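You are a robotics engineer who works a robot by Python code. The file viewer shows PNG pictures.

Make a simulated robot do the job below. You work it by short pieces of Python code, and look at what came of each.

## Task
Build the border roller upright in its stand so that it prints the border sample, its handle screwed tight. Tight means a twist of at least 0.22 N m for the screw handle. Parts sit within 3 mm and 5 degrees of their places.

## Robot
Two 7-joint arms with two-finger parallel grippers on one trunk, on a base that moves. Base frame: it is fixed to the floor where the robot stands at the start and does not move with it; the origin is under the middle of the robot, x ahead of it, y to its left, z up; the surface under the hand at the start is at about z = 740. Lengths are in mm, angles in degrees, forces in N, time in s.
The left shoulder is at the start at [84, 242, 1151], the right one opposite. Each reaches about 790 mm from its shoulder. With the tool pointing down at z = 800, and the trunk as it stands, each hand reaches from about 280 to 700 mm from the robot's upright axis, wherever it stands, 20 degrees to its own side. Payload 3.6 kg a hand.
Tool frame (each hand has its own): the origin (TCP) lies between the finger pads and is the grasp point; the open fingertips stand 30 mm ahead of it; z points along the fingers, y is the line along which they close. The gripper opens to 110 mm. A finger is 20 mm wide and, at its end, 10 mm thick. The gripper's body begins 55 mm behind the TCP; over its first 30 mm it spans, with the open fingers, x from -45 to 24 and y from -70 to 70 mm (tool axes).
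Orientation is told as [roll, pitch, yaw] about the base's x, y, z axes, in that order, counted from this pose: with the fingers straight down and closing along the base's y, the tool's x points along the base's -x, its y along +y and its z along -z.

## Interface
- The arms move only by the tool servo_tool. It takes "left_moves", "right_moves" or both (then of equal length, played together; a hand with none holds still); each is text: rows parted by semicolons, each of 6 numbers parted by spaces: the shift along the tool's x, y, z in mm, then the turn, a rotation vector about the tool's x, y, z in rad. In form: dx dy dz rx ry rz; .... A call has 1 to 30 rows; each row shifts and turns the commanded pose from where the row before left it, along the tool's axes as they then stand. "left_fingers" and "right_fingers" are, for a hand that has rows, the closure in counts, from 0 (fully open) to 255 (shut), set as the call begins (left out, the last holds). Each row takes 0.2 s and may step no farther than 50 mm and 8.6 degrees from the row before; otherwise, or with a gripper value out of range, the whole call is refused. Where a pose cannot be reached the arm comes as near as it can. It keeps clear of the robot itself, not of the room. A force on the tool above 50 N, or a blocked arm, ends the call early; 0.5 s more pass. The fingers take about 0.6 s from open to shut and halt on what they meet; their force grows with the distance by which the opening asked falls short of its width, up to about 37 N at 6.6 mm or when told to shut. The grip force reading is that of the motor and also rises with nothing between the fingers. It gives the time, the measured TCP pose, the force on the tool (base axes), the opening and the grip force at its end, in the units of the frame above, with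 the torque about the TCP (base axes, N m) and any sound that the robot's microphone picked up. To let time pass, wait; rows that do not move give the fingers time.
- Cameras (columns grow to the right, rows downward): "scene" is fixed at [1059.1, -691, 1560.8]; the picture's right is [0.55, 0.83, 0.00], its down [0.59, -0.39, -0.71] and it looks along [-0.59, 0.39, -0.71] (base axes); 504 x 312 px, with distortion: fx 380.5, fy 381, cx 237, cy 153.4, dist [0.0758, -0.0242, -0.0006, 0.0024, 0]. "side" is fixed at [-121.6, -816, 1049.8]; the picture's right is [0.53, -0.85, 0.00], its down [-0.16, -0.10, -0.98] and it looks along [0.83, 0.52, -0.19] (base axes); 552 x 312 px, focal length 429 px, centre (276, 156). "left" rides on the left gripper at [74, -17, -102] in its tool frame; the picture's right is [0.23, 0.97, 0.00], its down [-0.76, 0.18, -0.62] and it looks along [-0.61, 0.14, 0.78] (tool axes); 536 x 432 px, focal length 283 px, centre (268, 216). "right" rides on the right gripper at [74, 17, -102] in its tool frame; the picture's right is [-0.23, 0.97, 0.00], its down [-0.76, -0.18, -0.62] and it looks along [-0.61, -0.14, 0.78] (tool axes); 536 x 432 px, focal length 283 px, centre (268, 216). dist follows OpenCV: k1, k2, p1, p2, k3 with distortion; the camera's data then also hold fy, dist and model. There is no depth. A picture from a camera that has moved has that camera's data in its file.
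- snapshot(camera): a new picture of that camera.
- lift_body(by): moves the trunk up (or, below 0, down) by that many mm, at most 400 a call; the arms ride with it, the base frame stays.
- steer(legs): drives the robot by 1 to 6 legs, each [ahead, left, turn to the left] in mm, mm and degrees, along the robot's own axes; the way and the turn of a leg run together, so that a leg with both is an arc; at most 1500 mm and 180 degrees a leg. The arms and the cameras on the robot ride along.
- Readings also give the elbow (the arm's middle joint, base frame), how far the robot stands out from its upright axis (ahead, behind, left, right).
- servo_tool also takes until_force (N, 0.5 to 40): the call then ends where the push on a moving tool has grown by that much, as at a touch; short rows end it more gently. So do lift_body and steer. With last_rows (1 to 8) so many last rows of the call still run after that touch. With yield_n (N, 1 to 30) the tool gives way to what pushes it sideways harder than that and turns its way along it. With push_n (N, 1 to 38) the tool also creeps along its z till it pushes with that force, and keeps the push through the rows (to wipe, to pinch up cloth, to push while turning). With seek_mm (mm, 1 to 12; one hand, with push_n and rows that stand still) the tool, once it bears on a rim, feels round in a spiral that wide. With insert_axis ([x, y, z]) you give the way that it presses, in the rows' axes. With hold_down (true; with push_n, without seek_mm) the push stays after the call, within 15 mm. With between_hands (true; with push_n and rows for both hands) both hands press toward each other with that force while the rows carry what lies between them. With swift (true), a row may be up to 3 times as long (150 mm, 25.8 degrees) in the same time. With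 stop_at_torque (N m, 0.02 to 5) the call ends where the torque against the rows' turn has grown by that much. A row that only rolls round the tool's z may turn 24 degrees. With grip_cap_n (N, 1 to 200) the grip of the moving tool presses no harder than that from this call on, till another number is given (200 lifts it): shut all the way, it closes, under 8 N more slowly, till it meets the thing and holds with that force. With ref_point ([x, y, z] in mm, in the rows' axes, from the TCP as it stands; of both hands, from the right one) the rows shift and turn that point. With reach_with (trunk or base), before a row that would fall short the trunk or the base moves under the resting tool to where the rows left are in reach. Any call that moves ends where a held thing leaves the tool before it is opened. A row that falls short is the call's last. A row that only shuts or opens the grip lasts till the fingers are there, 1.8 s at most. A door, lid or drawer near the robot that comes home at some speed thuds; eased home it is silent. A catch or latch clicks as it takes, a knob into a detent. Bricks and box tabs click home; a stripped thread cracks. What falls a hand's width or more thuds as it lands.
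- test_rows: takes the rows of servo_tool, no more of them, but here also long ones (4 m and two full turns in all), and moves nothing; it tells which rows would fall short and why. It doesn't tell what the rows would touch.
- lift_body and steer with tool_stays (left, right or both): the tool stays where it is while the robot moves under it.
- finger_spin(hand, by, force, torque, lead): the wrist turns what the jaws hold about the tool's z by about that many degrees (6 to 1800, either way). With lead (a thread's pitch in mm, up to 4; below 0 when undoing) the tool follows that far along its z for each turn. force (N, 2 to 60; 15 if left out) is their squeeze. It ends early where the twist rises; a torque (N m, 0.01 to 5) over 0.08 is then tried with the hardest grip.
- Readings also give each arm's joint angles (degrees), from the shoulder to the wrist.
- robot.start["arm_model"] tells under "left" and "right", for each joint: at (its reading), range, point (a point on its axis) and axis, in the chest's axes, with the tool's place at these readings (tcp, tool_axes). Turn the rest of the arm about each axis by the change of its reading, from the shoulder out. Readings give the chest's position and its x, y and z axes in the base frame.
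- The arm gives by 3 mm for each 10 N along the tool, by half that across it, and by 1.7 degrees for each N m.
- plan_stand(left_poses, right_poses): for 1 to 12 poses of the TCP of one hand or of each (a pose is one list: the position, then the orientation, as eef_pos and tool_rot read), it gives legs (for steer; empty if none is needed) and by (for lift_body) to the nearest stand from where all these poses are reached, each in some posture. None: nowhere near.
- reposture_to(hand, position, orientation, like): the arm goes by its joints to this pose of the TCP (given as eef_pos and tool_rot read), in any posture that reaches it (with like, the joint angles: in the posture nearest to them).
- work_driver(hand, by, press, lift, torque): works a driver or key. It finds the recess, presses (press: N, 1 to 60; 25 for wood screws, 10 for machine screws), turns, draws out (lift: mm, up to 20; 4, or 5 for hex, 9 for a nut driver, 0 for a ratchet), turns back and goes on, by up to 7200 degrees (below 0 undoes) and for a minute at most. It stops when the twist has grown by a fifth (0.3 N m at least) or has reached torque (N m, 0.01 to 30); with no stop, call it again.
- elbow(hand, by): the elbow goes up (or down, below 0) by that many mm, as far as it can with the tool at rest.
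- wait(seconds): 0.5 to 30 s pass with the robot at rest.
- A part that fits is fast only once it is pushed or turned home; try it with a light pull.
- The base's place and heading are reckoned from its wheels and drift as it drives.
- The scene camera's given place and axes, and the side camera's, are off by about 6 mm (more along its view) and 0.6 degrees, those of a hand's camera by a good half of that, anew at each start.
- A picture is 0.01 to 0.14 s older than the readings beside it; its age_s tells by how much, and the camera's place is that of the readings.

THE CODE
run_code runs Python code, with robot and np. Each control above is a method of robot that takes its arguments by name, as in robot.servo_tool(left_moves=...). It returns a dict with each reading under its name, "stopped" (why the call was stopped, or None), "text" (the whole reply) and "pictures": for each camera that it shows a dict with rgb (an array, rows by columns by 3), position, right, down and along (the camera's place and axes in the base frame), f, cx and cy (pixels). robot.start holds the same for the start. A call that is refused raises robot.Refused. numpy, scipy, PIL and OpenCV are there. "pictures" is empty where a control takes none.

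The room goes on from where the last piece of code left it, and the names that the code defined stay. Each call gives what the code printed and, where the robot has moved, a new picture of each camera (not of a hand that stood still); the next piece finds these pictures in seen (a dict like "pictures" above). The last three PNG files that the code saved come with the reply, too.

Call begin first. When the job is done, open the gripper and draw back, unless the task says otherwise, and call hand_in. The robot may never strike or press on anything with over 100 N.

Request:
begin()

```text
The code runs in /workdir/runs/start0.
time_s: 0.0
left_eef_pos: [408.7, -40.4, 1093.3]
left_tool_rot: [0.0, -0.1, 0.1]
left_ft_force: [-0.1, 1.8, -0.3]
left_ft_torque: [-0.02, -0.01, -0.03]
left_width: 110.1
left_finger_force: 0.0
left_joint angles: [122.6, 6.3, -90.3, 94.5, -103.3, 110.1, -127.3]
left_elbow: [373.1, 246.0, 1269.0]
right_eef_pos: [278.1, -385.6, 989.6]
right_tool_rot: [0.1, 0.1, 0.0]
right_ft_force: [-0.7, 0.0, 0.8]
right_ft_torque: [0.05, -0.01, -0.01]
right_width: 109.9
right_finger_force: 0.0
right_joint angles: [25.5, 129.4, -29.4, 143.8, -89.6, 64.4, -165.0]
right_elbow: [58.4, -491.2, 1339.7]
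trunk travel left (down, up): [-268.0, 496.0]
robot x, y, heading: [3.7, 0.1, -0.0]
stands out: [469.0, 270.0, 309.0, 570.0]
chest position: [64.5, 0.4, 1153.9]
chest axes: [[0.9839, 0.0, -0.1786], [0.0, 1.0, 0.0002], [0.1786, -0.0002, 0.9839]]
at 0 s; pictures: scene, right, left, side
```

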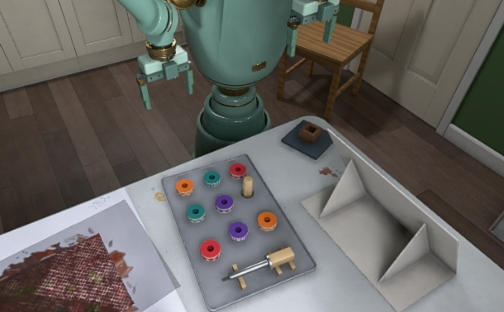

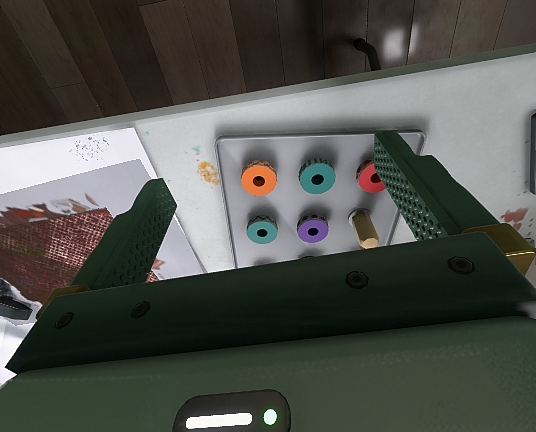

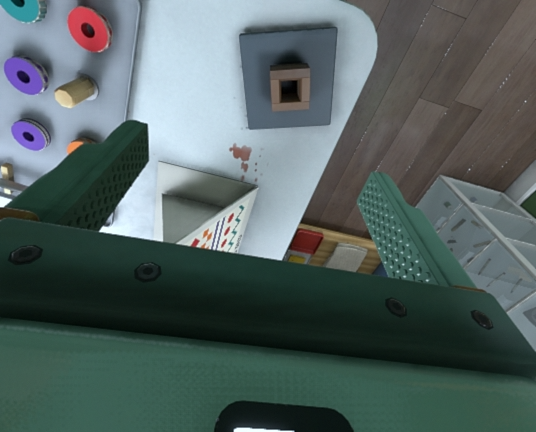

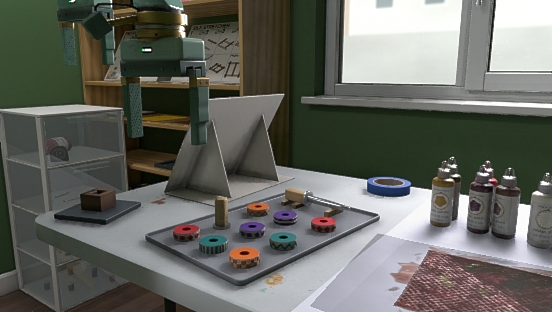

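```python
import cv2, json, os
from PIL import Image
print(robot.start.keys())
print({k:v for k,v in robot.start.items() if k not in ('pictures','text')})
for k,p in robot.start['pictures'].items():
    print(k,{a:b for a,b in p.items() if a!='rgb'})
def save(p,name,crop=None,s=3):
    im=p['rgb']
    if crop: im=im[crop[1]:crop[3],crop[0]:crop[2]]
    Image.fromarray(im).resize((int(im.shape[1]*s),int(im.shape[0]*s)),Image.LANCZOS).save(name)
P=robot.start['pictures']
save(P['scene'],'a.png',(140,100,480,312),4)
save(P['side'],'b.png',(40,80,420,300),4)
save(P['left'],'c.png',(0,0,400,280),3)
```

```text
dict_keys(['stopped', 'text', 'time_s', 'left_eef_pos', 'left_tool_rot', 'left_ft_force', 'left_ft_torque', 'left_width', 'left_finger_force', 'left_joint angles', 'left_elbow', 'right_eef_pos', 'right_tool_rot', 'right_ft_force', 'right_ft_torque', 'right_width', 'right_finger_force', 'right_joint angles', 'right_elbow', 'trunk travel left (down, up)', 'robot x, y, heading', 'stands out', 'chest position', 'chest axes', 'pictures', 'arm_model'])
{'stopped': None, 'time_s': 0.0, 'left_eef_pos': [408.7, -40.4, 1093.3], 'left_tool_rot': [0.0, -0.1, 0.1], 'left_ft_force': [-0.1, 1.8, -0.3], 'left_ft_torque': [-0.02, -0.01, -0.03], 'left_width': 110.1, 'left_finger_force': 0.0, 'left_joint angles': [122.6, 6.3, -90.3, 94.5, -103.3, 110.1, -127.3], 'left_elbow': [373.1, 246.0, 1269.0], 'right_eef_pos': [278.1, -385.6, 989.6], 'right_tool_rot': [0.1, 0.1, 0.0], 'right_ft_force': [-0.7, 0.0, 0.8], 'right_ft_torque': [0.05, -0.01, -0.01], 'right_width': 109.9, 'right_finger_force': 0.0, 'right_joint angles': [25.5, 129.4, -29.4, 143.8, -89.6, 64.4, -165.0], 'right_elbow': [58.4, -491.2, 1339.7], 'trunk travel left (down, up)': [-268.0, 496.0], 'robot x, y, heading': [3.7, 0.1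, -0.0], 'stands out': [469.0, 270.0, 309.0, 570.0], 'chest position': [64.5, 0.4, 1153.9], 'chest axes': [[0.9839, 0.0, -0.1786], [0.0, 1.0, 0.0002], [0.1786, -0.0002, 0.9839]], 'arm_model': {'left': {'at': [122.59, 6.3, -90.25, 94.5, -103.27, 110.1, -127.27], 'range': [[-66.0, 170.0], [-23.0, 147.0], [-147.0, 147.0], [2.0, 144.0], [-164.0, 164.0], [-164.0, 164.0], [-172.0, 172.0]], 'point': [[19.4, 173.9, 0.2], [19.4, 241.9, 0.1], [97.8, 252.2, 50.3], [283.4, 247.2, 168.9], [310.6, 156.0, 185.9], [316.2, -39.7, 188.5], [326.0, -39.8, 134.4]], 'axis': [[0.0, -1.0, 0.0002], [-0.5391, 0.0002, 0.8423], [-0.8372, -0.1097, -0.5358], [0.5387, 0.0042, -0.8425], [-0.0287, 0.9995, -0.0133], [0.5883, 0.5255, 0.6147], [-0.1783, 0.0005, 0.984]], 'slides': [False, False, False, False, False, False, False], 'tcp': [350.1, -39.8, 1.5], 'tool_axes': [[-0.984, -0.0013, -0.1783], [-0.0012, 1.0, -0.0007], [0.1783, -0.0005, -0.984]]}, 'right': {'at': [25.52, 129.36, -29.42, 143.81, -89.59, 64.36, -164.96], 'range': [[-66.0, 170.0], [-23.0, 147.0], [-147.0, 147.0], [2.0, 144.0], [-164.0, 164.0], [-164.0, 164.0], [-172.0, 172.0]], 'point': [[19.4, -173.5, 0.2], [19.4, -241.5, 0.2], [-6.2, -313.8, 53.8], [-38.2, -491.8, 179.8], [51.4, -471.9, 149.6], [204.5, -385.7, 63.0], [214.3, -385.7, 8.9]], 'axis': [[0.0, -1.0, 0.0002], [-0.9022, -0.0001, -0.4312], [-0.2735, -0.773, 0.5724], [0.1529, 0.5526, 0.8193], [0.7815, 0.4399, -0.4425], [-0.132, 0.8364, -0.532], [0.178, 0.0002, -0.984]], 'slides': [False, False, False, False, False, False, False], 'tcp': [238.3, -385.7, -124.0], 'tool_axes': [[-0.984, 0.0002, -0.178], [0.0001, 1.0, 0.0003], [0.178, 0.0002, -0.984]]}}}
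scene {'position': array([1059.1, -691. , 1560.8]), 'right': array([0.5539, 0.8326, 0.    ]), 'down': array([ 0.588 , -0.3911, -0.708 ]), 'along': array([-0.5895,  0.3921, -0.7062]), 'f': 380.5, 'cx': 237.0, 'cy': 153.4, 'fy': 381.0, 'dist': array([ 0.0758, -0.0242, -0.0006,  0.0024,  0.    ]), 'model': 'radial', 'age_s': 0.033}
right {'position': array([ 204.4, -368.4, 1090.4]), 'right': array([ 2.273e-01,  9.738e-01, -2.000e-04]), 'down': array([ 0.7621, -0.1778,  0.6226]), 'along': array([ 0.6062, -0.1416, -0.7826]), 'f': 283.3, 'cx': 268.0, 'cy': 216.0, 'age_s': 0.041}
left {'position': array([ 336. ,  -56.6, 1194.9]), 'right': array([-2.288e-01,  9.735e-01, -5.000e-04]), 'down': array([0.7605, 0.1791, 0.6241]), 'along': array([ 0.6077,  0.1424, -0.7813]), 'f': 283.3, 'cx': 268.0, 'cy': 216.0, 'age_s': 0.05}
side {'position': array([-121.6, -816. , 1049.8]), 'right': array([ 0.5335, -0.8458,  0.    ]), 'down': array([-0.1626, -0.1026, -0.9813]), 'along': array([ 0.83  ,  0.5235, -0.1923]), 'f': 428.6, 'cx': 276.0, 'cy': 156.0, 'age_s': 0.048}
at 0 s; pictures: a.png, b.png, c.png
```

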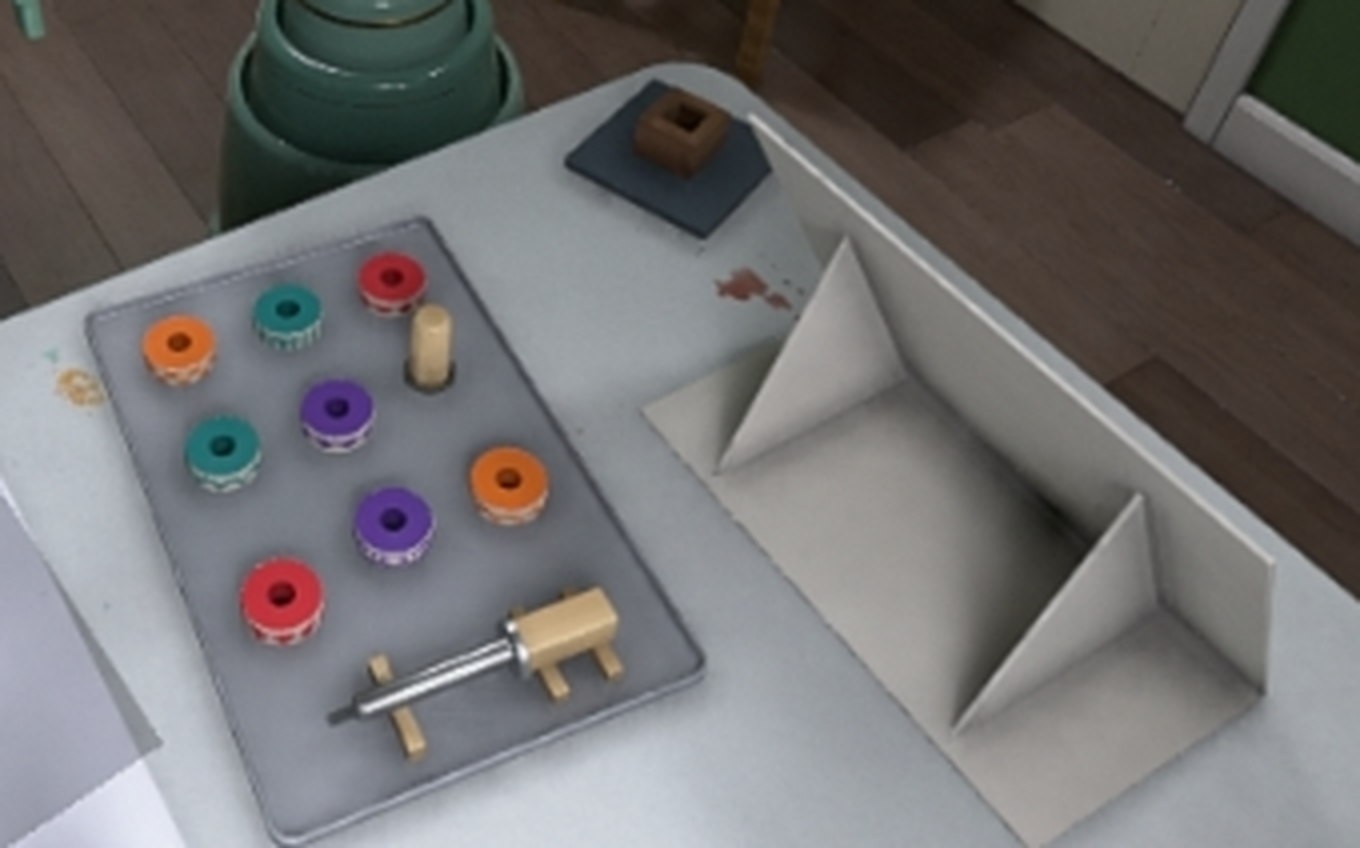

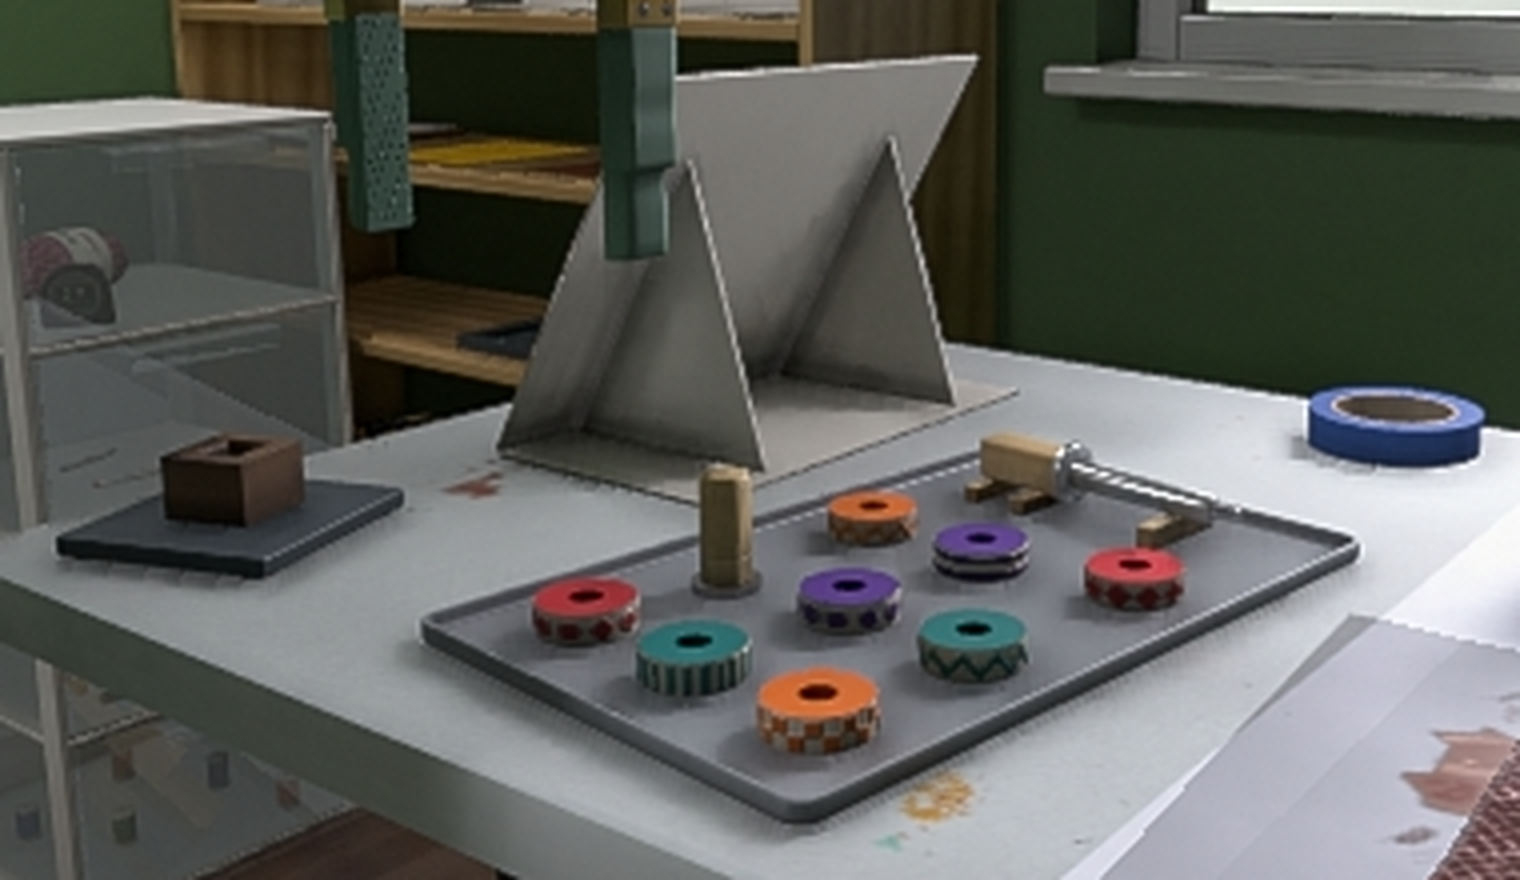

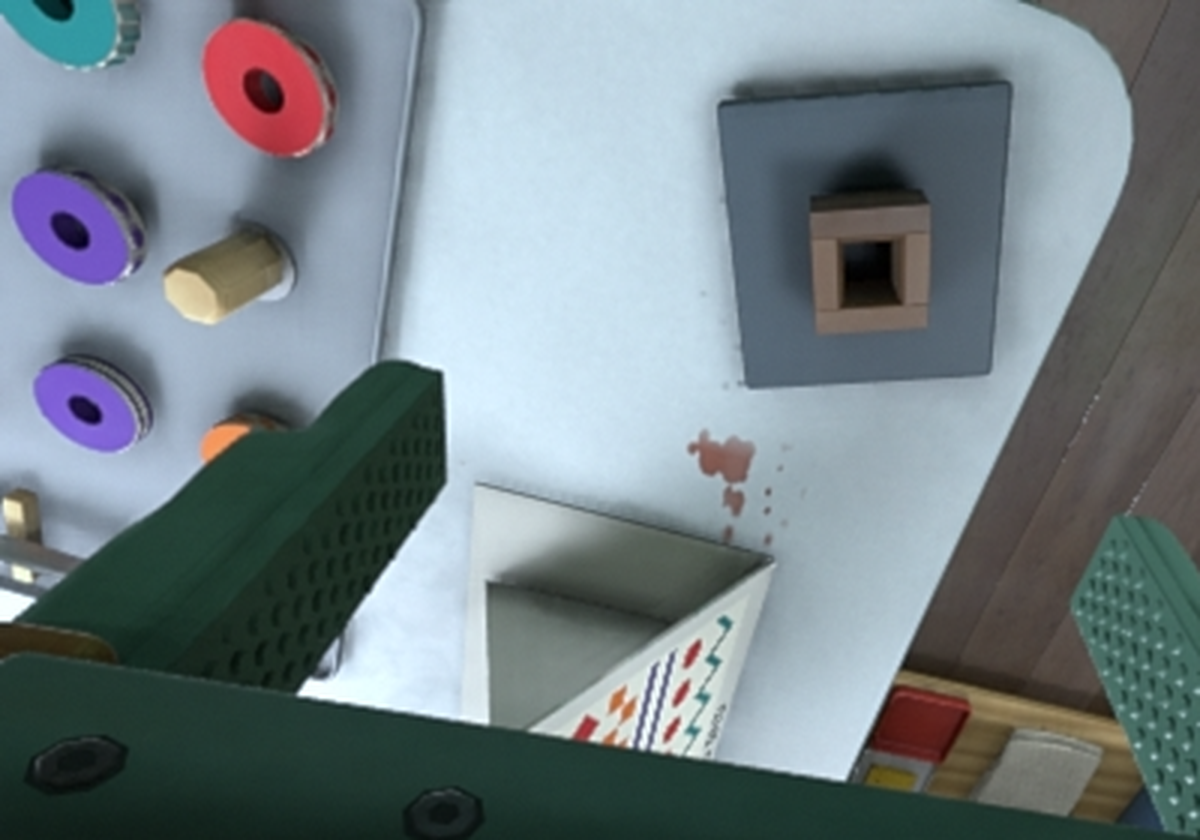

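```python
from scipy.spatial.transform import Rotation as Rot
np.set_printoptions(precision=2,suppress=True)
R0=np.diag([-1.,1,-1])
def rpy2R(r): return Rot.from_euler('xyz',r,degrees=True).as_matrix()@R0
def R2rpy(R): return Rot.from_matrix(R@R0.T).as_euler('xyz',degrees=True)
ST=dict(robot.start)
def upd(r):
    for k,v in r.items():
        if k!='pictures': ST[k]=v
    return r
def pose(h): return np.array(ST[h+'_eef_pos'],float), rpy2R(ST[h+'_tool_rot'])
def ray(p,u,v):
    fy=p.get('fy',p['f'])
    if 'dist' in p:
        K=np.array([[p['f'],0,p['cx']],[0,fy,p['cy']],[0,0,1]])
        x,y=cv2.undistortPoints(np.array([[[u,v]]],float),K,np.array(p['dist']))[0,0]
    else: x,y=(u-p['cx'])/p['f'],(v-p['cy'])/fy
    d=np.array(p['along'])+x*np.array(p['right'])+y*np.array(p['down'])
    return np.array(p['position'],float),d/np.linalg.norm(d)
def hit(p,u,v,z):
    o,d=ray(p,u,v); return o+d*(z-o[2])/d[2]
def proj(p,X):
    X=np.atleast_2d(X)-p['position']
    x=X@p['right']/(X@p['along']); y=X@p['down']/(X@p['along'])
    if 'dist' in p:
        k1,k2,p1,p2,k3=p['dist']; r2=x*x+y*y; c=1+k1*r2+k2*r2**2+k3*r2**3
        x,y=x*c+2*p1*x*y+p2*(r2+2*x*x), y*c+p1*(r2+2*y*y)+2*p2*x*y
    return np.squeeze(np.stack([p['cx']+p['f']*x,p['cy']+p.get('fy',p['f'])*y],-1))
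def tri(obs):
    A=np.zeros((3,3));b=np.zeros(3)
    for p,u,v in obs:
        o,d=ray(p,u,v);M=np.eye(3)-np.outer(d,d);A+=M;b+=M@o
    X=np.linalg.solve(A,b)
    return X,[np.round(proj(p,X)-[u,v],1) for p,u,v in obs]
S,D,L,Rr=P['scene'],P['side'],P['left'],P['right']
def sc(x,y): return (S,140+x/4,100+y/4)
def sd(x,y): return (D,40+x/4,80+y/4)
def lf(x,y): return (L,x/3,y/3)
pts={'stand hole':[sc(684,114),sd(233,444),lf(870,272)],
'red1':[sc(392,277),sd(586,596),lf(263,90)],
'teal1':[sc(288,309),sd(694,640),(Rr,317,179)],
'orange1':[sc(179,342),sd(818,692),(Rr,259,181)],
'purple1':[sc(337,408),sd(849,586),lf(70,230),(Rr,313,231)],
'teal2':[sc(223,446),sd(974,628),(Rr,262,232)],
'purple2':[sc(394,519),sd(981,539),lf(86,409)],
'orange2':[sc(509,478),sd(872,505)],
'red2':[sc(282,594),sd(1135,565)],
'handle top':[sc(432,316),sd(726,470),lf(193,292),(Rr,369,243)],
'axle tip':[sc(330,718),sd(1250,515)],
'card top far':[sc(1272,558),sd(976,56)],
'card bot near':[sd(499,452),lf(772,560)],
'card base near':[sc(642,410),lf(476,484)],
}
for k,o in pts.items(): print(k,*tri(o))
print(hit(*sc(1265,692),741), hit(*sc(750,116),900))
```

```text
stand hole [438.78  -3.49 786.19] [array([-0. , -2.7]), array([0.9, 3.3]), array([-1.3,  3.5])]
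red1 [ 433.5  -273.17  756.75] [array([-0.5, -2.7]), array([2.3, 2.8]), array([2.3, 4.1])]
teal1 [ 420.17 -349.03  754.88] [array([ 0.6, -2.3]), array([2. , 3.6]), array([0.3, 2.3])]
orange1 [ 405.   -427.62  755.09] [array([ 0.8, -2.2]), array([2.3, 3.7]), array([0.3, 2.3])]
purple1 [ 511.75 -368.65  756.24] [array([-0.3, -3. ]), array([2.5, 2.6]), array([4.2, 2.3]), array([-0.9,  1.6])]
teal2 [ 498.86 -445.64  754.41] [array([ 0.7, -2.3]), array([2.4, 3.5]), array([0.9, 2.1])]
purple2 [ 606.68 -386.61  757.42] [array([-0.3, -2.8]), array([3. , 1.5]), array([3.1, 1.8])]
orange2 [ 624.14 -305.29  756.41] [array([ 1.2, -2.3]), array([2.5, 1.7])]
red2 [ 616.8  -468.89  756.33] [array([ 1.5, -2.1]), array([2.8, 1.4])]
handle top [ 511.37 -293.37  800.43] [array([-0.6, -2.8]), array([1.7, 3.1]), array([2.6, 3.3]), array([-0.4,  1.2])]
axle tip [ 703.5  -491.06  763.66] [array([ 0.9, -1.2]), array([1.4, 0.6])]
card top far [ 958.51 -166.23  984.01] [array([ 0.9, -2.4]), array([1.1, 1. ])]
card bot near [621.58 -10.39 745.8 ] [array([-0.1,  0. ]), array([-0.1,  0.1])]
card base near [ 619.32 -192.99  731.77] [array([-0.6,  0. ]), array([0.7, 0.7])]
[969.88 -34.94 741.  ] [563.35 -77.53 900.  ]
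at 0 s; pictures: none, as the robot has not moved
```

```python
CMD={}
def rows_to(p0,Ra,p1,Rb,step=35,rstep=7,n=None):
    rv=Rot.from_matrix(Ra.T@Rb).as_rotvec()
    if n is None: n=max(1,int(np.ceil(np.linalg.norm(p1-p0)/step)),int(np.ceil(np.degrees(np.linalg.norm(rv))/rstep)))
    rows=[];Rc=Ra.copy();dR=Rot.from_rotvec(rv/n).as_matrix()
    for i in range(n):
        d=Rc.T@((p1-p0)/n); rows.append(list(d)+list(rv/n)); Rc=Rc@dR
    return rows
def fmt(rows): return '; '.join(' '.join('%.5f'%x for x in r) for r in rows)
def brief(r,h):
    print('t=%.1f'%r['time_s'],h,r[h+'_eef_pos'],r[h+'_tool_rot'],'F',r[h+'_ft_force'],'T',r[h+'_ft_torque'],'w',r[h+'_width'],'g',r[h+'_finger_force'],'STOP:'+str(r['stopped']) if r['stopped'] else '')
    for l in r['text'].split('\n'):
        if any(w in l.lower() for w in ('sound','heard','click','thud','short')): print('   >>',l)
def asR(R): 
    R=np.array(R,float); return rpy2R(R) if R.shape==(3,) else R
def test(h,p,R):
    p0,Ra=pose(h); rows=rows_to(p0,Ra,np.array(p,float),asR(R),step=48,rstep=8.4)
    r=robot.test_rows(**{h+'_moves':fmt(rows[:30])}); print(len(rows),r['text']); return r
def move(h,p=None,R=None,step=35,rstep=7,fingers=None,quiet=False,**kw):
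    p0,Ra=pose(h)
    p=p0 if p is None else np.array(p,float); Rb=Ra if R is None else asR(R)
    rows=rows_to(p0,Ra,p,Rb,step,rstep)
    for i in range(0,len(rows),30):
        a={h+'_moves':fmt(rows[i:i+30])}
        if fingers is not None: a[h+'_fingers']=int(fingers)
        r=upd(robot.servo_tool(**a,**kw))
        if r['stopped']: break
    if not quiet or r['stopped']: brief(r,h)
    return r
def Rtilt(yaw,tilt,roll=0): return Rot.from_euler('xyz',[roll,-tilt,yaw],degrees=True).as_matrix()@R0
test('left',[690,150,1060],Rtilt(-80,25))
print(Rtilt(-80,25))
```

```text
10 left hand would fall short: row 5, 6, 7, 8, 9, 10 (row 5: joint 7 at its end (1 is at the shoulder); short by 33.0 mm and 8.0 degrees; another posture of the arm reaches the last pose; with reach_with the robot looks for a place from which the rows are in reach)
[[-0.16  0.98  0.07]
 [ 0.89  0.17 -0.42]
 [-0.42 -0.   -0.91]]
at 0 s; pictures: scene, side
```

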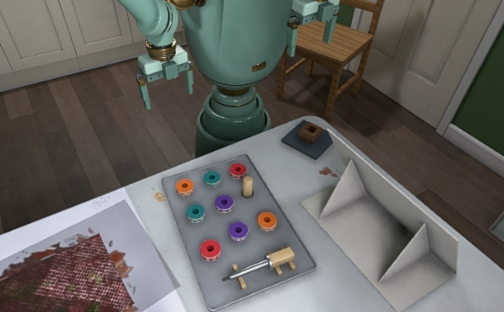

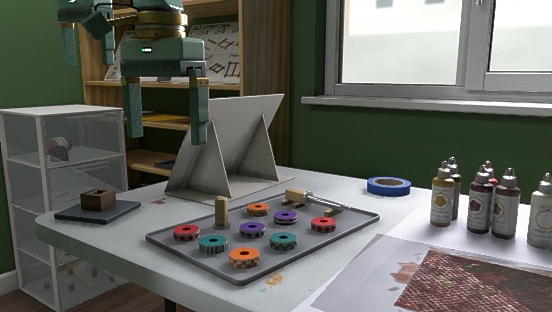

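```python
from scipy.optimize import least_squares
AM=robot.start['arm_model']
def fk(h,q,chest=None,allpts=False):
    m=AM[h]; R=np.eye(3); t=np.zeros(3); pts=[]
    for i in range(7):
        a=np.array(m['axis'][i]);a=a/np.linalg.norm(a);p=np.array(m['point'][i])
        pts.append(R@p+t)
        Ri=Rot.from_rotvec(a*np.radians(q[i]-m['at'][i])).as_matrix()
        t=R@(p-Ri@p)+t; R=R@Ri
    p=R@np.array(m['tcp'])+t; Rt=R@np.array(m['tool_axes']).T
    cp=np.array(ST['chest position']) if chest is None else chest[0]
    C=np.array(ST['chest axes']).T if chest is None else chest[1]
    if allpts: return [C@x+cp for x in pts]+[C@p+cp]
    return C@p+cp, C@Rt
def ik(h,p,R,q0=None,chest=None,w=0.02):
    q0=np.array(ST[h+'_joint angles'] if q0 is None else q0,float); rg=np.array(AM[h]['range']);R=asR(R)
    def f(q):
        a,B=fk(h,q,chest); 
        U,_,Vt=np.linalg.svd(B.T@R)
        return np.r_[a-p,Rot.from_matrix(U@Vt).as_rotvec()*300,(q-q0)*w]
    s=least_squares(f,np.clip(q0,rg[:,0]+2.1,rg[:,1]-2.1),bounds=(rg[:,0]+2,rg[:,1]-2))
    return s.x,np.linalg.norm(s.fun[:6])
print(fk('left',ST['left_joint angles']),fk('right',ST['right_joint angles']))
def lookR(d,yaw):
    # tool with z along d, minimal tilt from down at yaw
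    d=np.array(d,float);d/=np.linalg.norm(d);z=np.array([0,0,-1.])
    ax=np.cross(z,d);ang=np.arccos(z@d)
    return Rot.from_rotvec(ax/max(1e-9,np.linalg.norm(ax))*ang).as_matrix()@rpy2R([0,0,yaw])
for yaw in(-20,-40,-55):
    R=lookR([0.05,-0.55,-0.8],yaw); print(ik('left',np.array([620,150,1060.]),R)); test('left',[620,150,1060],R)
```

```text
(array([ 409.43,  -39.24, 1092.64]), array([[-1., -0.,  0.],
       [-0.,  1.,  0.],
       [-0.,  0., -1.]])) (array([ 276.76, -385.49,  989.36]), array([[-1., -0., -0.],
       [-0.,  1., -0.],
       [ 0., -0., -1.]]))
(array([ 108.08,   39.87,  -90.49,   86.21,  -90.  ,   75.5 , -170.  ]), np.float64(59.21437502133579))
6 left hand would fall short: row 5, 6 (row 5: joint 7 at its end (1 is at the shoulder); short by 18.0 mm and 3.0 degrees; another posture of the arm reaches the last pose; with reach_with the robot looks for a place from which the rows are in reach)
(array([ 116.92,   41.46, -103.66,   97.98,  -90.  ,   59.12, -170.  ]), np.float64(105.59982576083961))
7 left hand would fall short: row 5, 6, 7 (row 5: joint 7 at its end (1 is at the shoulder); short by 22.0 mm and 4.0 degrees; another posture of the arm reaches the last pose; with reach_with the robot looks for a place from which the rows are in reach)
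(array([ 127.21,   39.53, -119.32,  105.15,  -90.  ,   42.57, -170.  ]), np.float64(134.2947621816249))
8 left hand would fall short: row 5, 6, 7, 8 (row 5: joint 7 at its end (1 is at the shoulder); short by 14.0 mm and 3.0 degrees; another posture of the arm reaches the last pose; with reach_with the robot looks for a place from which the rows are in reach)
at 0 s; pictures: scene, side
```

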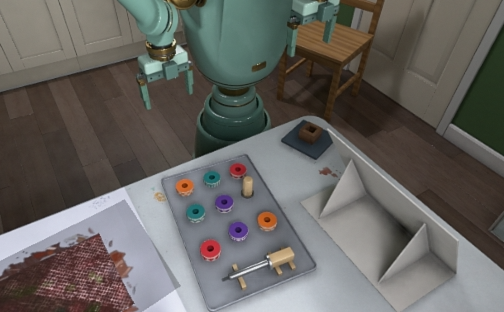

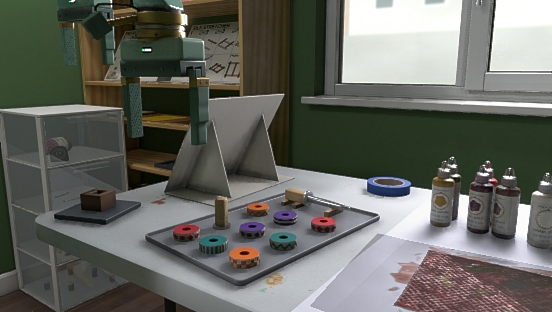

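```python
rng=np.random.default_rng(0)
def margin(h,q):
    rg=np.array(AM[h]['range']); return np.minimum(q-rg[:,0],rg[:,1]-q)
def sols(h,p,R,n=30,chest=None,show=8):
    rg=np.array(AM[h]['range']);out=[]
    for i in range(n):
        q,e=ik(h,np.array(p,float),R,rng.uniform(rg[:,0],rg[:,1]),chest,w=0.002)
        if e<1: out.append(q)
    out.sort(key=lambda q:-margin(h,q).min())
    for q in out[:show]: print(q.round(0),'m',margin(h,q).min().round(0),'elbow',fk(h,q,chest,True)[3].round(0))
    return out
o=sols('left',[660,150,1060],Rtilt(-75,22))
print()
o=sols('left',[660,120,1060],Rtilt(90,-70))
```

```text
[  94.   17.  -51.   52.  119. -122.   -2.] m 40.0 elbow [ 388.  314. 1133.]
[  87.   10.  -28.   52.  108. -139.    4.] m 25.0 elbow [ 391.  282. 1105.]
[127. -20. 138.  52. -82. -98. -66.] m 3.0 elbow [ 361.  155. 1267.]
[ 126.  -21.  134.   52.  -77. -100.  -66.] m 2.0 elbow [ 362.  150. 1262.]
[  90.   14.  -39.   52. -162.  131.   86.] m 2.0 elbow [ 390.  299. 1117.]
[  90.   14.  -39.   52. -162.  131.   86.] m 2.0 elbow [ 390.  299. 1117.]
[ 89. -17.  34.  52.  89. 162.  29.] m 2.0 elbow [ 385.  166. 1113.]
[  84.   -4.    3.   52.   91. -162.   10.] m 2.0 elbow [ 391.  221. 1092.]

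[  95.   26.  -83.   43.  -53.   89. -110.] m 41.0 elbow [ 376.  353. 1129.]
[  90.   25.  -69.   43.  -67.   92. -107.] m 41.0 elbow [ 375.  349. 1111.]
[  78.   13.  -18.   43. -125.  115. -110.] m 36.0 elbow [ 378.  301. 1061.]
[ 107.   24. -117.   43.  -20.   86. -121.] m 30.0 elbow [ 378.  347. 1172.]
[  80.   16.  -29.   43.  138. -109.  142.] m 26.0 elbow [ 377.  315. 1068.]
[  78.   12.  -15.   43.  129. -116.  147.] m 25.0 elbow [ 378.  298. 1059.]
[  78.   11.  -15.   43.  128. -117.  147.] m 25.0 elbow [ 378.  296. 1059.]
[  77.    9.   -9.   43.  125. -120.  149.] m 23.0 elbow [ 379.  288. 1057.]
at 0 s; pictures: none, as the robot has not moved
```

```python
print('shelf foot',hit(L,330,232,0),hit(L,302,222,0),'drawers',hit(L,441,176,700),hit(L,441,176,900),hit(L,441,176,0))
r=move('left',[470,120,1130],[0,0,15])
R=Rtilt(-75,22)
r=upd(robot.reposture_to(hand='left',position=[640,150,1110],orientation=list(R2rpy(R)),like=[94,17,-51,52,119,-122,-2]))
print(r['text'])
```

```text
shelf foot [1297.76  528.81    0.  ] [1263.66  352.56    0.  ] drawers [541.19 348.32 700.  ] [458.27 184.68 900.  ] [831.43 921.04   0.  ]
t=1.7 left [472.7, 120.8, 1130.5] [0.0, 0.0, 14.8] F [0.6, 0.1, -0.9] T [-0.01, -0.03, 0.01] w 110.1 g 0.1 
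time_s: 6.9
left_eef_pos: [640.0, 150.0, 1110.1]
left_tool_rot: [0.2, -21.9, -74.9]
left_ft_force: [1.2, -0.4, 0.1]
left_ft_torque: [0.01, -0.01, -0.05]
left_width: 110.1
left_finger_force: 0.1
left_joint angles: [98.5, 20.3, -53.7, 57.7, 127.8, -127.2, 6.6]
left_elbow: [387.1, 330.6, 1157.8]
right_eef_pos: [278.0, -385.8, 989.8]
right_tool_rot: [0.1, 0.1, 0.0]
right_ft_force: [-0.3, 0.4, -0.3]
right_ft_torque: [0.01, -0.02, -0.05]
right_width: 109.9
right_finger_force: 0.1
right_joint angles: [25.6, 129.4, -29.5, 143.8, -89.5, 64.3, -165.1]
right_elbow: [58.4, -491.2, 1339.7]
trunk travel left (down, up): [-268.0, 496.0]
robot x, y, heading: [3.7, 0.1, -0.0]
stands out: [711.0, 270.0, 406.0, 570.0]
chest position: [64.5, 0.4, 1153.9]
chest axes: [[0.9839, 0.0, -0.1786], [0.0, 1.0, 0.0002], [0.1786, -0.0002, 0.9839]]
at 7 s; pictures: scene, left, side
```

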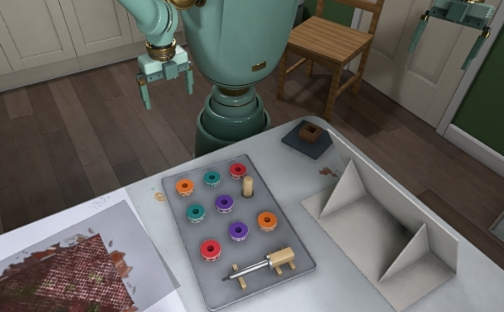

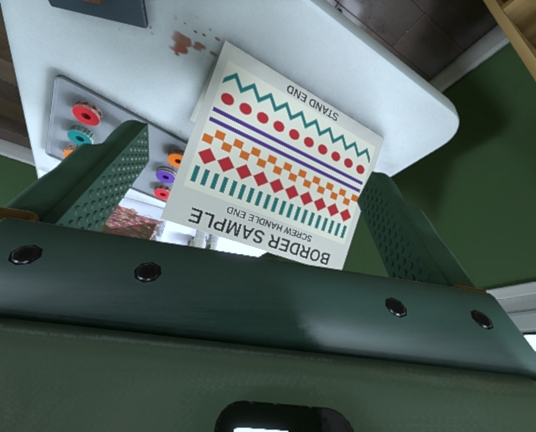

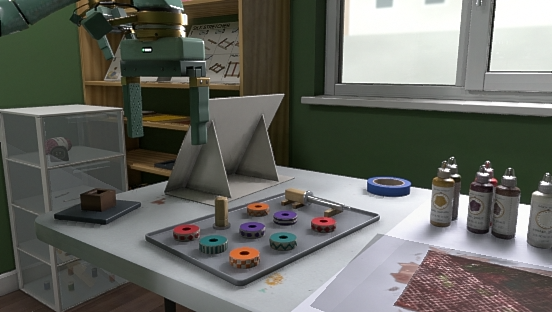

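```python
CARD=seen['left']
src=np.float32([[224,41],[383,137],[341,272],[161,220]])
dst=np.float32([[1200,900],[0,900],[0,0],[1200,0]])
dst=np.float32([[1200,900],[0,900],[0,40],[1200,40]])
M=cv2.getPerspectiveTransform(src,dst)
Image.fromarray(cv2.warpPerspective(CARD['rgb'],M,(1200,920),flags=cv2.INTER_CUBIC)).save('a.png')
```

```text
at 7 s; pictures: a.png
```

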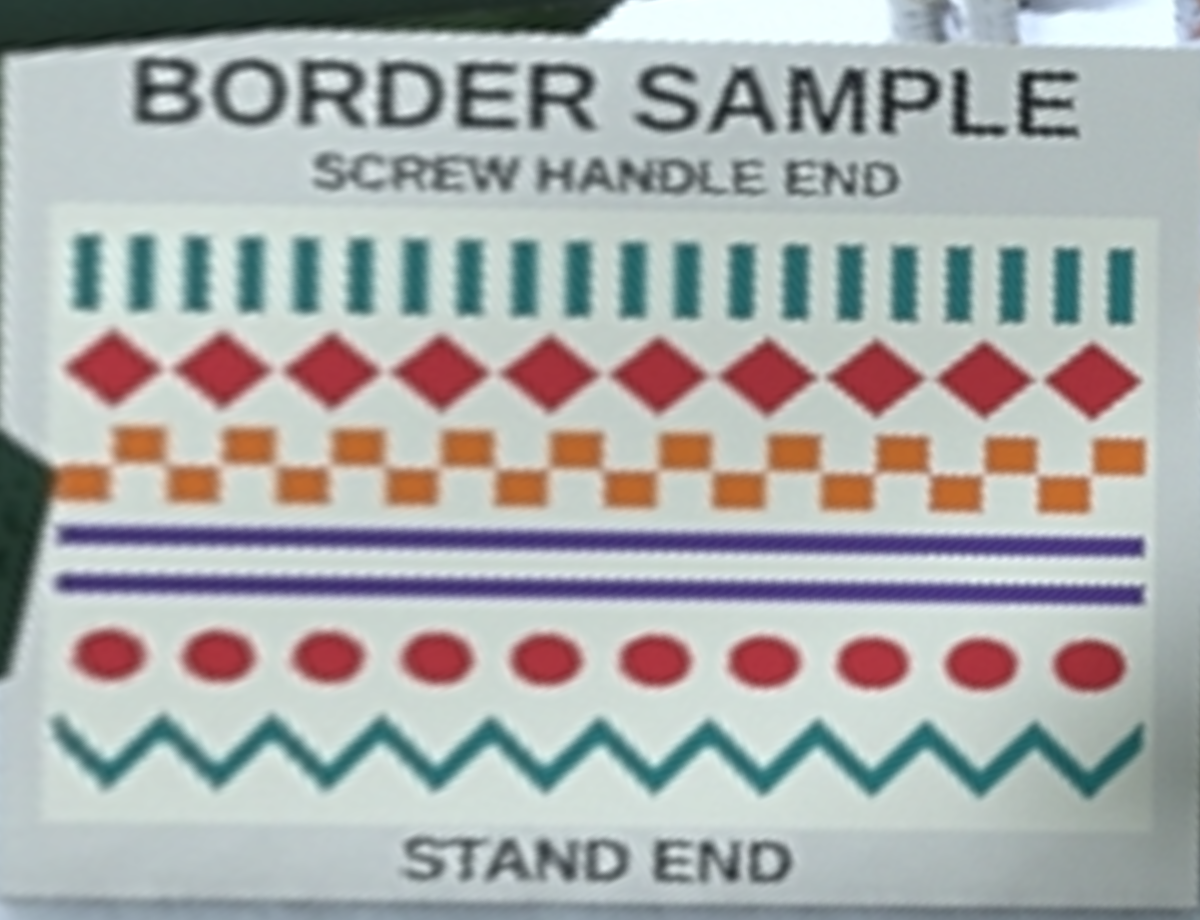

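```python
print('table edge',hit(Rr,0,140,740),hit(Rr,268,88,740),hit(Rr,535,44,740),'leg foot',hit(Rr,358,43,0),hit(S,300,118,740))
for name,pp in dict(red2=[617,-469,775],purple2=[607,-387,775],or1=[405,-428,775],top=[439,-3,1000],low=[439,-3,830]).items():
    print(name); o=sols('right',pp,[0,0,0],n=14,show=4)
print(robot.plan_stand(right_poses=[[617,-469,775,0,0,0],[439,-3,1000,0,0,0],[715,-420,790,0,0,90]]))
```

```text
table edge [ 273.31 -743.04  740.  ] [ 290.65 -388.58  740.  ] [ 312.39 -101.52  740.  ] leg foot [ 404.15 -109.28    0.  ] [351.14  33.62 740.  ]
red2
purple2
[  67.   -3.   52.   47.   -8. -108.    2.] m 20.0 elbow [ 354. -249.  992.]
[ 87.  -7. 105.  47. -68. -81. -18.] m 16.0 elbow [ 386. -231. 1069.]
[ 81.  -8.  90.  47.  76.  89. 113.] m 15.0 elbow [ 379. -228. 1046.]
[  73.   36.  -69.   47. -137.   93.  161.] m 11.0 elbow [ 327. -402. 1035.]
or1
[ 70.  76. -90. 104.  96. -75.  53.] m 40.0 elbow [ 173. -537. 1099.]
[108.  -6. 137. 104. -74. -51. -82.] m 10.0 elbow [ 396. -227. 1174.]
[  31.   -5.   42.  104.   48. -155.   19.] m 9.0 elbow [ 214. -235.  866.]
[  94.   75. -118.  104. -120.   67. -165.] m 7.0 elbow [ 189. -535. 1125.]
top
[ 100.   14.  -83.  100.  132. -120.  128.] m 32.0 elbow [ 394. -287. 1154.]
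[ 109.   14.  -93.  100.  132. -107.  120.] m 32.0 elbow [ 390. -288. 1196.]
[  99.   13.  -81.  100.  132. -122.  129.] m 32.0 elbow [ 394. -286. 1148.]
[  99.   13.  -81.  100.  132. -122.  129.] m 32.0 elbow [ 394. -286. 1147.]
low
[ 111.    2. -128.   95.  -97.   61. -111.] m 19.0 elbow [ 394. -231. 1193.]
[ 116.   -2. -134.   95.  121.  -53.   98.] m 13.0 elbow [ 388. -210. 1216.]
[ 48.   1. -50.  95. 143. 158. 170.] m 2.0 elbow [ 288. -226.  913.]
{'stopped': None, 'text': 'legs: [[75.0, -75.0, 0.0], [0.0, 0.0, 15.0]]\nby: -100.0', 'legs': [[75.0, -75.0, 0.0], [0.0, 0.0, 15.0]], 'by': -100.0, 'pictures': {}}
at 7 s; pictures: scene, side
```

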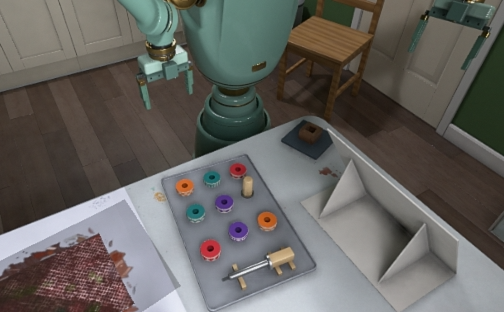

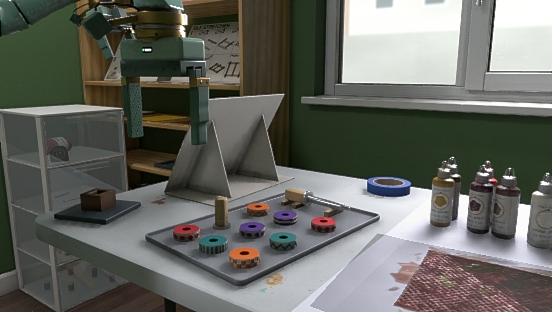

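```python
r=move('left',[430,130,1090],[0,0,-70])
r=upd(robot.lift_body(by=-100)); print(r['text'])
```

```text
t=9.4 left [430.8, 131.0, 1089.9] [-0.2, -0.2, -70.2] F [0.4, 0.6, 0.6] T [0.0, 0.01, 0.06] w 110.1 g 0.1 
time_s: 11.2
left_eef_pos: [430.1, 130.8, 990.4]
left_tool_rot: [-0.2, -0.2, -70.2]
left_ft_force: [-0.5, -0.4, 0.2]
left_ft_torque: [0.02, 0.0, 0.02]
left_width: 110.1
left_finger_force: 0.2
left_joint angles: [133.0, 38.2, -93.8, 120.0, 149.8, -110.1, 46.6]
left_elbow: [359.7, 411.9, 1164.6]
right_eef_pos: [298.0, -386.1, 866.4]
right_tool_rot: [0.1, 6.4, 0.1]
right_ft_force: [0.0, 0.1, 0.7]
right_ft_torque: [0.03, -0.05, 0.02]
right_width: 109.9
right_finger_force: 0.1
right_joint angles: [26.4, 127.5, -29.7, 143.6, -91.4, 66.3, -164.8]
right_elbow: [116.9, -494.6, 1233.0]
trunk travel left (down, up): [-168.0, 596.0]
robot x, y, heading: [3.6, 0.1, -0.0]
stands out: [499.0, 270.0, 474.0, 576.0]
chest position: [103.3, -0.9, 1057.3]
chest axes: [[0.9579, 0.0, -0.2871], [0.0, 1.0, 0.0002], [0.2871, -0.0002, 0.9579]]
the right hand was carried 20.0 mm aside
at 11 s; pictures: scene, right, left, side
```

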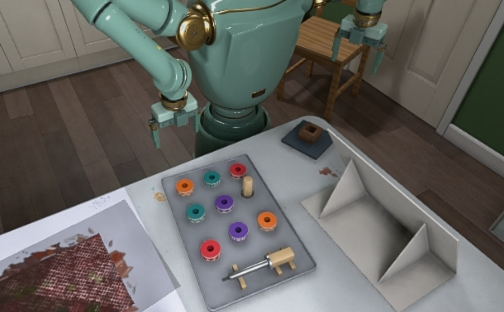

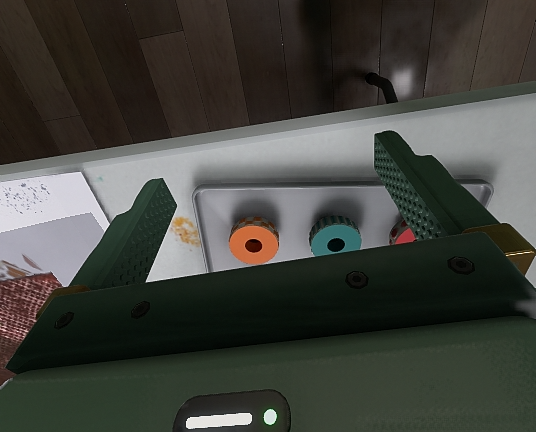

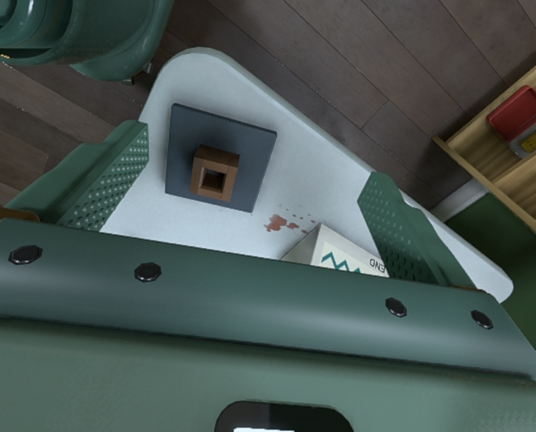

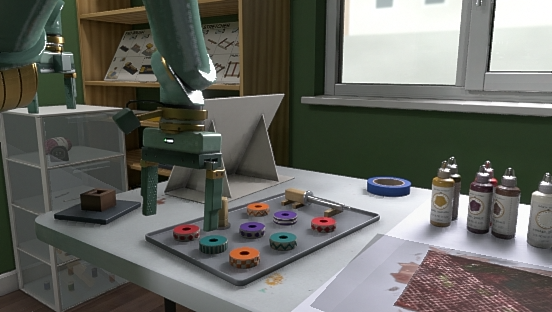

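```python
V={'r':[P['right'],seen['right']],'l':[P['left'],seen['left']]}
for name,pp,yaw in [('red2',[617,-469,775],0),('red2',[617,-469,775],-30),('or1',[405,-428,775],0),('top',[439,-3,960],0),('top',[439,-3,960],45),('low',[439,-3,840],45),('low',[439,-3,840],90)]:
    print(name,yaw); o=sols('right',pp,[0,0,yaw],n=14,show=3)
test('right',[440,-400,920],[0,0,0])
test('right',[640,-400,900],[0,0,0])
```

```text
red2 0
[  89.   52.  -75.   59.  113. -103.   38.] m 51.0 elbow [ 329. -471.  994.]
[  66.   25.    5.   59.   70. -144.   39.] m 20.0 elbow [ 353. -377.  889.]
[ 66.  24.   6.  59. 134. 144. 104.] m 20.0 elbow [ 355. -374.  888.]
red2 -30
[  81.    1.   58.   59.   -7. -125.   26.] m 24.0 elbow [ 409. -271.  930.]
[107.  -2. 109.  59.  54.  87. 129.] m 21.0 elbow [ 435. -258. 1042.]
[102.  -4. 100.  59.  60.  94. 126.] m 19.0 elbow [ 434. -252. 1021.]
or1 0
[ 116.   89. -117.  120.  107.  -89.   59.] m 24.0 elbow [ 157. -554. 1044.]
[-13. 121.  -8. 120. 110. -50.  46.] m 24.0 elbow [ 223. -513. 1173.]
[-10. 101.   3. 120. 107. -76.  55.] m 24.0 elbow [ 174. -549. 1091.]
top 0
[ 143.   11. -110.  106.  -81.   84. -122.] m 27.0 elbow [ 379. -275. 1228.]
[ 107.   12.  -72.  106. -137.  137. -137.] m 27.0 elbow [ 433. -278. 1061.]
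[ 105.   11.  -70.  106. -141.  141. -140.] m 23.0 elbow [ 434. -275. 1052.]
top 45
[ 119.   14.  -84.  106.  143. -117.   87.] m 21.0 elbow [ 424. -290. 1118.]
[ 115.   14.  -80.  106.  143. -123.   91.] m 21.0 elbow [ 428. -288. 1100.]
[ 104.   11.  -69.  106.  149. -142.  106.] m 15.0 elbow [ 434. -274. 1050.]
low 45
[112.  14. -99. 109. 122. -97.  79.] m 35.0 elbow [ 431. -289. 1074.]
[  87.   12.  -74.  109.  126. -136.   98.] m 28.0 elbow [ 417. -281.  953.]
[ 110.   14.  -98.  109. -119.   99. -161.] m 11.0 elbow [ 431. -290. 1068.]
low 90
[  90.   13.  -77.  109.  124. -130.   49.] m 34.0 elbow [ 421. -285.  969.]
[ 136.    4. -124.  109.  130.  -63.   15.] m 23.0 elbow [ 403. -241. 1191.]
[ 106.   14.  -93.  109. -125.  106.  151.] m 21.0 elbow [ 431. -292. 1045.]
4 right hand would fall short: row 4 (row 4: joint 7 at its end (1 is at the shoulder); short by 27.0 mm and 1.0 degrees; another posture of the arm reaches the last pose; with reach_with the robot looks for a place from which the rows are in reach)
8 right hand would fall short: row 4, 5, 6, 7, 8 (row 4: joint 7 at its end (1 is at the shoulder); short by 11.0 mm and 1.0 degrees; another posture of the arm reaches the last pose; with reach_with the robot looks for a place from which the rows are in reach)
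at 11 s; pictures: scene, side
```

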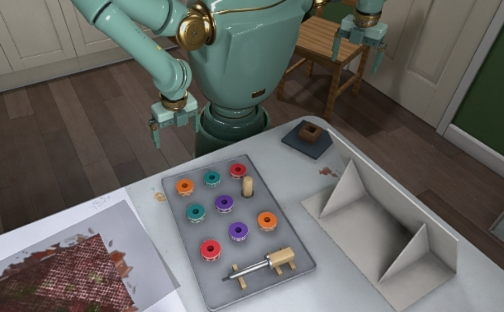

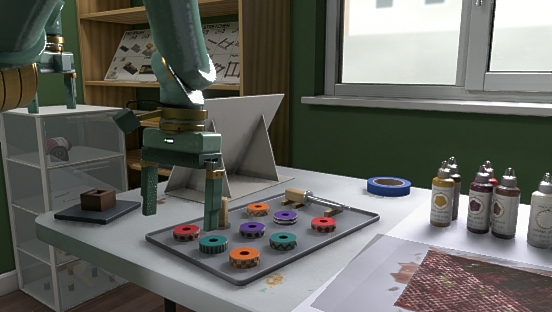

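```python
r=move('right',[360,-400,980],[0,0,-10])
q,e=ik('right',np.array([450,-400,980.]),[0,0,0],[110,60,-85,105,125,-110,70]);print(q,e)
r=upd(robot.reposture_to(hand='right',position=[450,-400,980],orientation=[0,0,0],like=list(q)));brief(r,'right');print(r['right_joint angles'])
```

```text
t=12.6 right [360.1, -401.0, 979.4] [0.1, 0.0, -9.9] F [0.4, 0.0, -0.1] T [0.01, 0.01, 0.0] w 109.9 g 0.1 
[ 126.35   77.78  -89.05  112.51  152.82 -135.91   87.51] 0.010212287560669634
t=18.2 right [450.3, -400.3, 980.3] [0.1, 0.0, 0.2] F [-0.1, 1.5, 0.4] T [0.04, -0.04, 0.0] w 109.9 g 0.0 
[121.8, 77.7, -85.0, 112.4, 152.3, -136.3, 87.5]
at 18 s; pictures: scene, right, side
```

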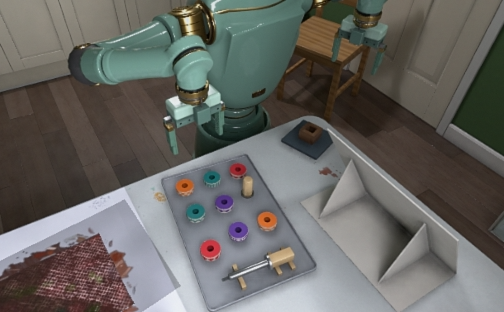

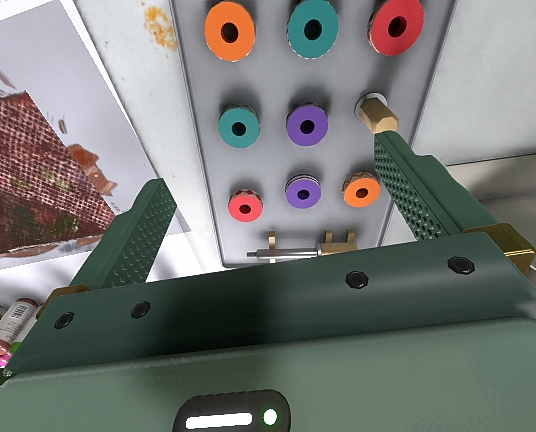

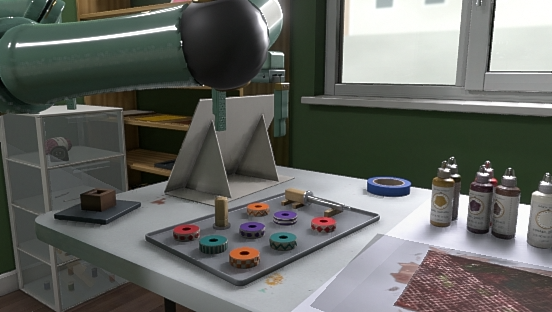

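```python
VIEWS=[]
def grab(h,r=None):
    if r is None or h not in r['pictures']:
        r=upd(robot.snapshot(camera=h))
    p=dict(r['pictures'][h]); p['hand']=h
    if h in('left','right'): p['tp'],p['tR']=pose(h)
    VIEWS.append(p); return p
def look(h):
    upd(robot.wait(seconds=0.5)); return grab(h)
p=look('right')
move('right',[400,-350,870],Rtilt(0,20)); a=look('right')
move('right',[520,-400,860],Rtilt(0,20)); b=look('right')
move('right',[660,-410,860],Rtilt(0,15)); c=look('right')
save(a,'a.png',(60,0,476,300),3);save(b,'b.png',(60,0,476,300),3);save(c,'c.png',(60,0,476,300),3)
print(ST['right_joint angles'],ST['chest position'])
```

```text
t=20.0 right [401.1, -351.5, 871.5] [-0.2, -19.3, 0.0] F [0.1, -0.1, 0.1] T [-0.03, 0.02, 0.04] w 109.9 g 0.0 
   >> right hand out of reach, approached as far as the arm can: row 4 (row 4: joint 4 at its end (1 is at the shoulder); short by 5.0 mm and 1.0 degrees)
t=21.8 right [520.7, -398.1, 861.0] [0.2, -19.9, -0.3] F [0.3, 0.0, -0.1] T [0.01, 0.01, 0.03] w 109.9 g 0.0 
t=23.7 right [658.2, -410.8, 858.5] [0.1, -15.2, 0.4] F [-0.1, 0.2, -1.4] T [-0.04, 0.0, -0.02] w 109.9 g 0.0 
[103.3, 54.3, -87.0, 73.5, 109.6, -89.8, 45.9] [103.7, -0.8, 1059.6]
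at 24 s; pictures: scene, right, side, a.png, b.png, c.png
```

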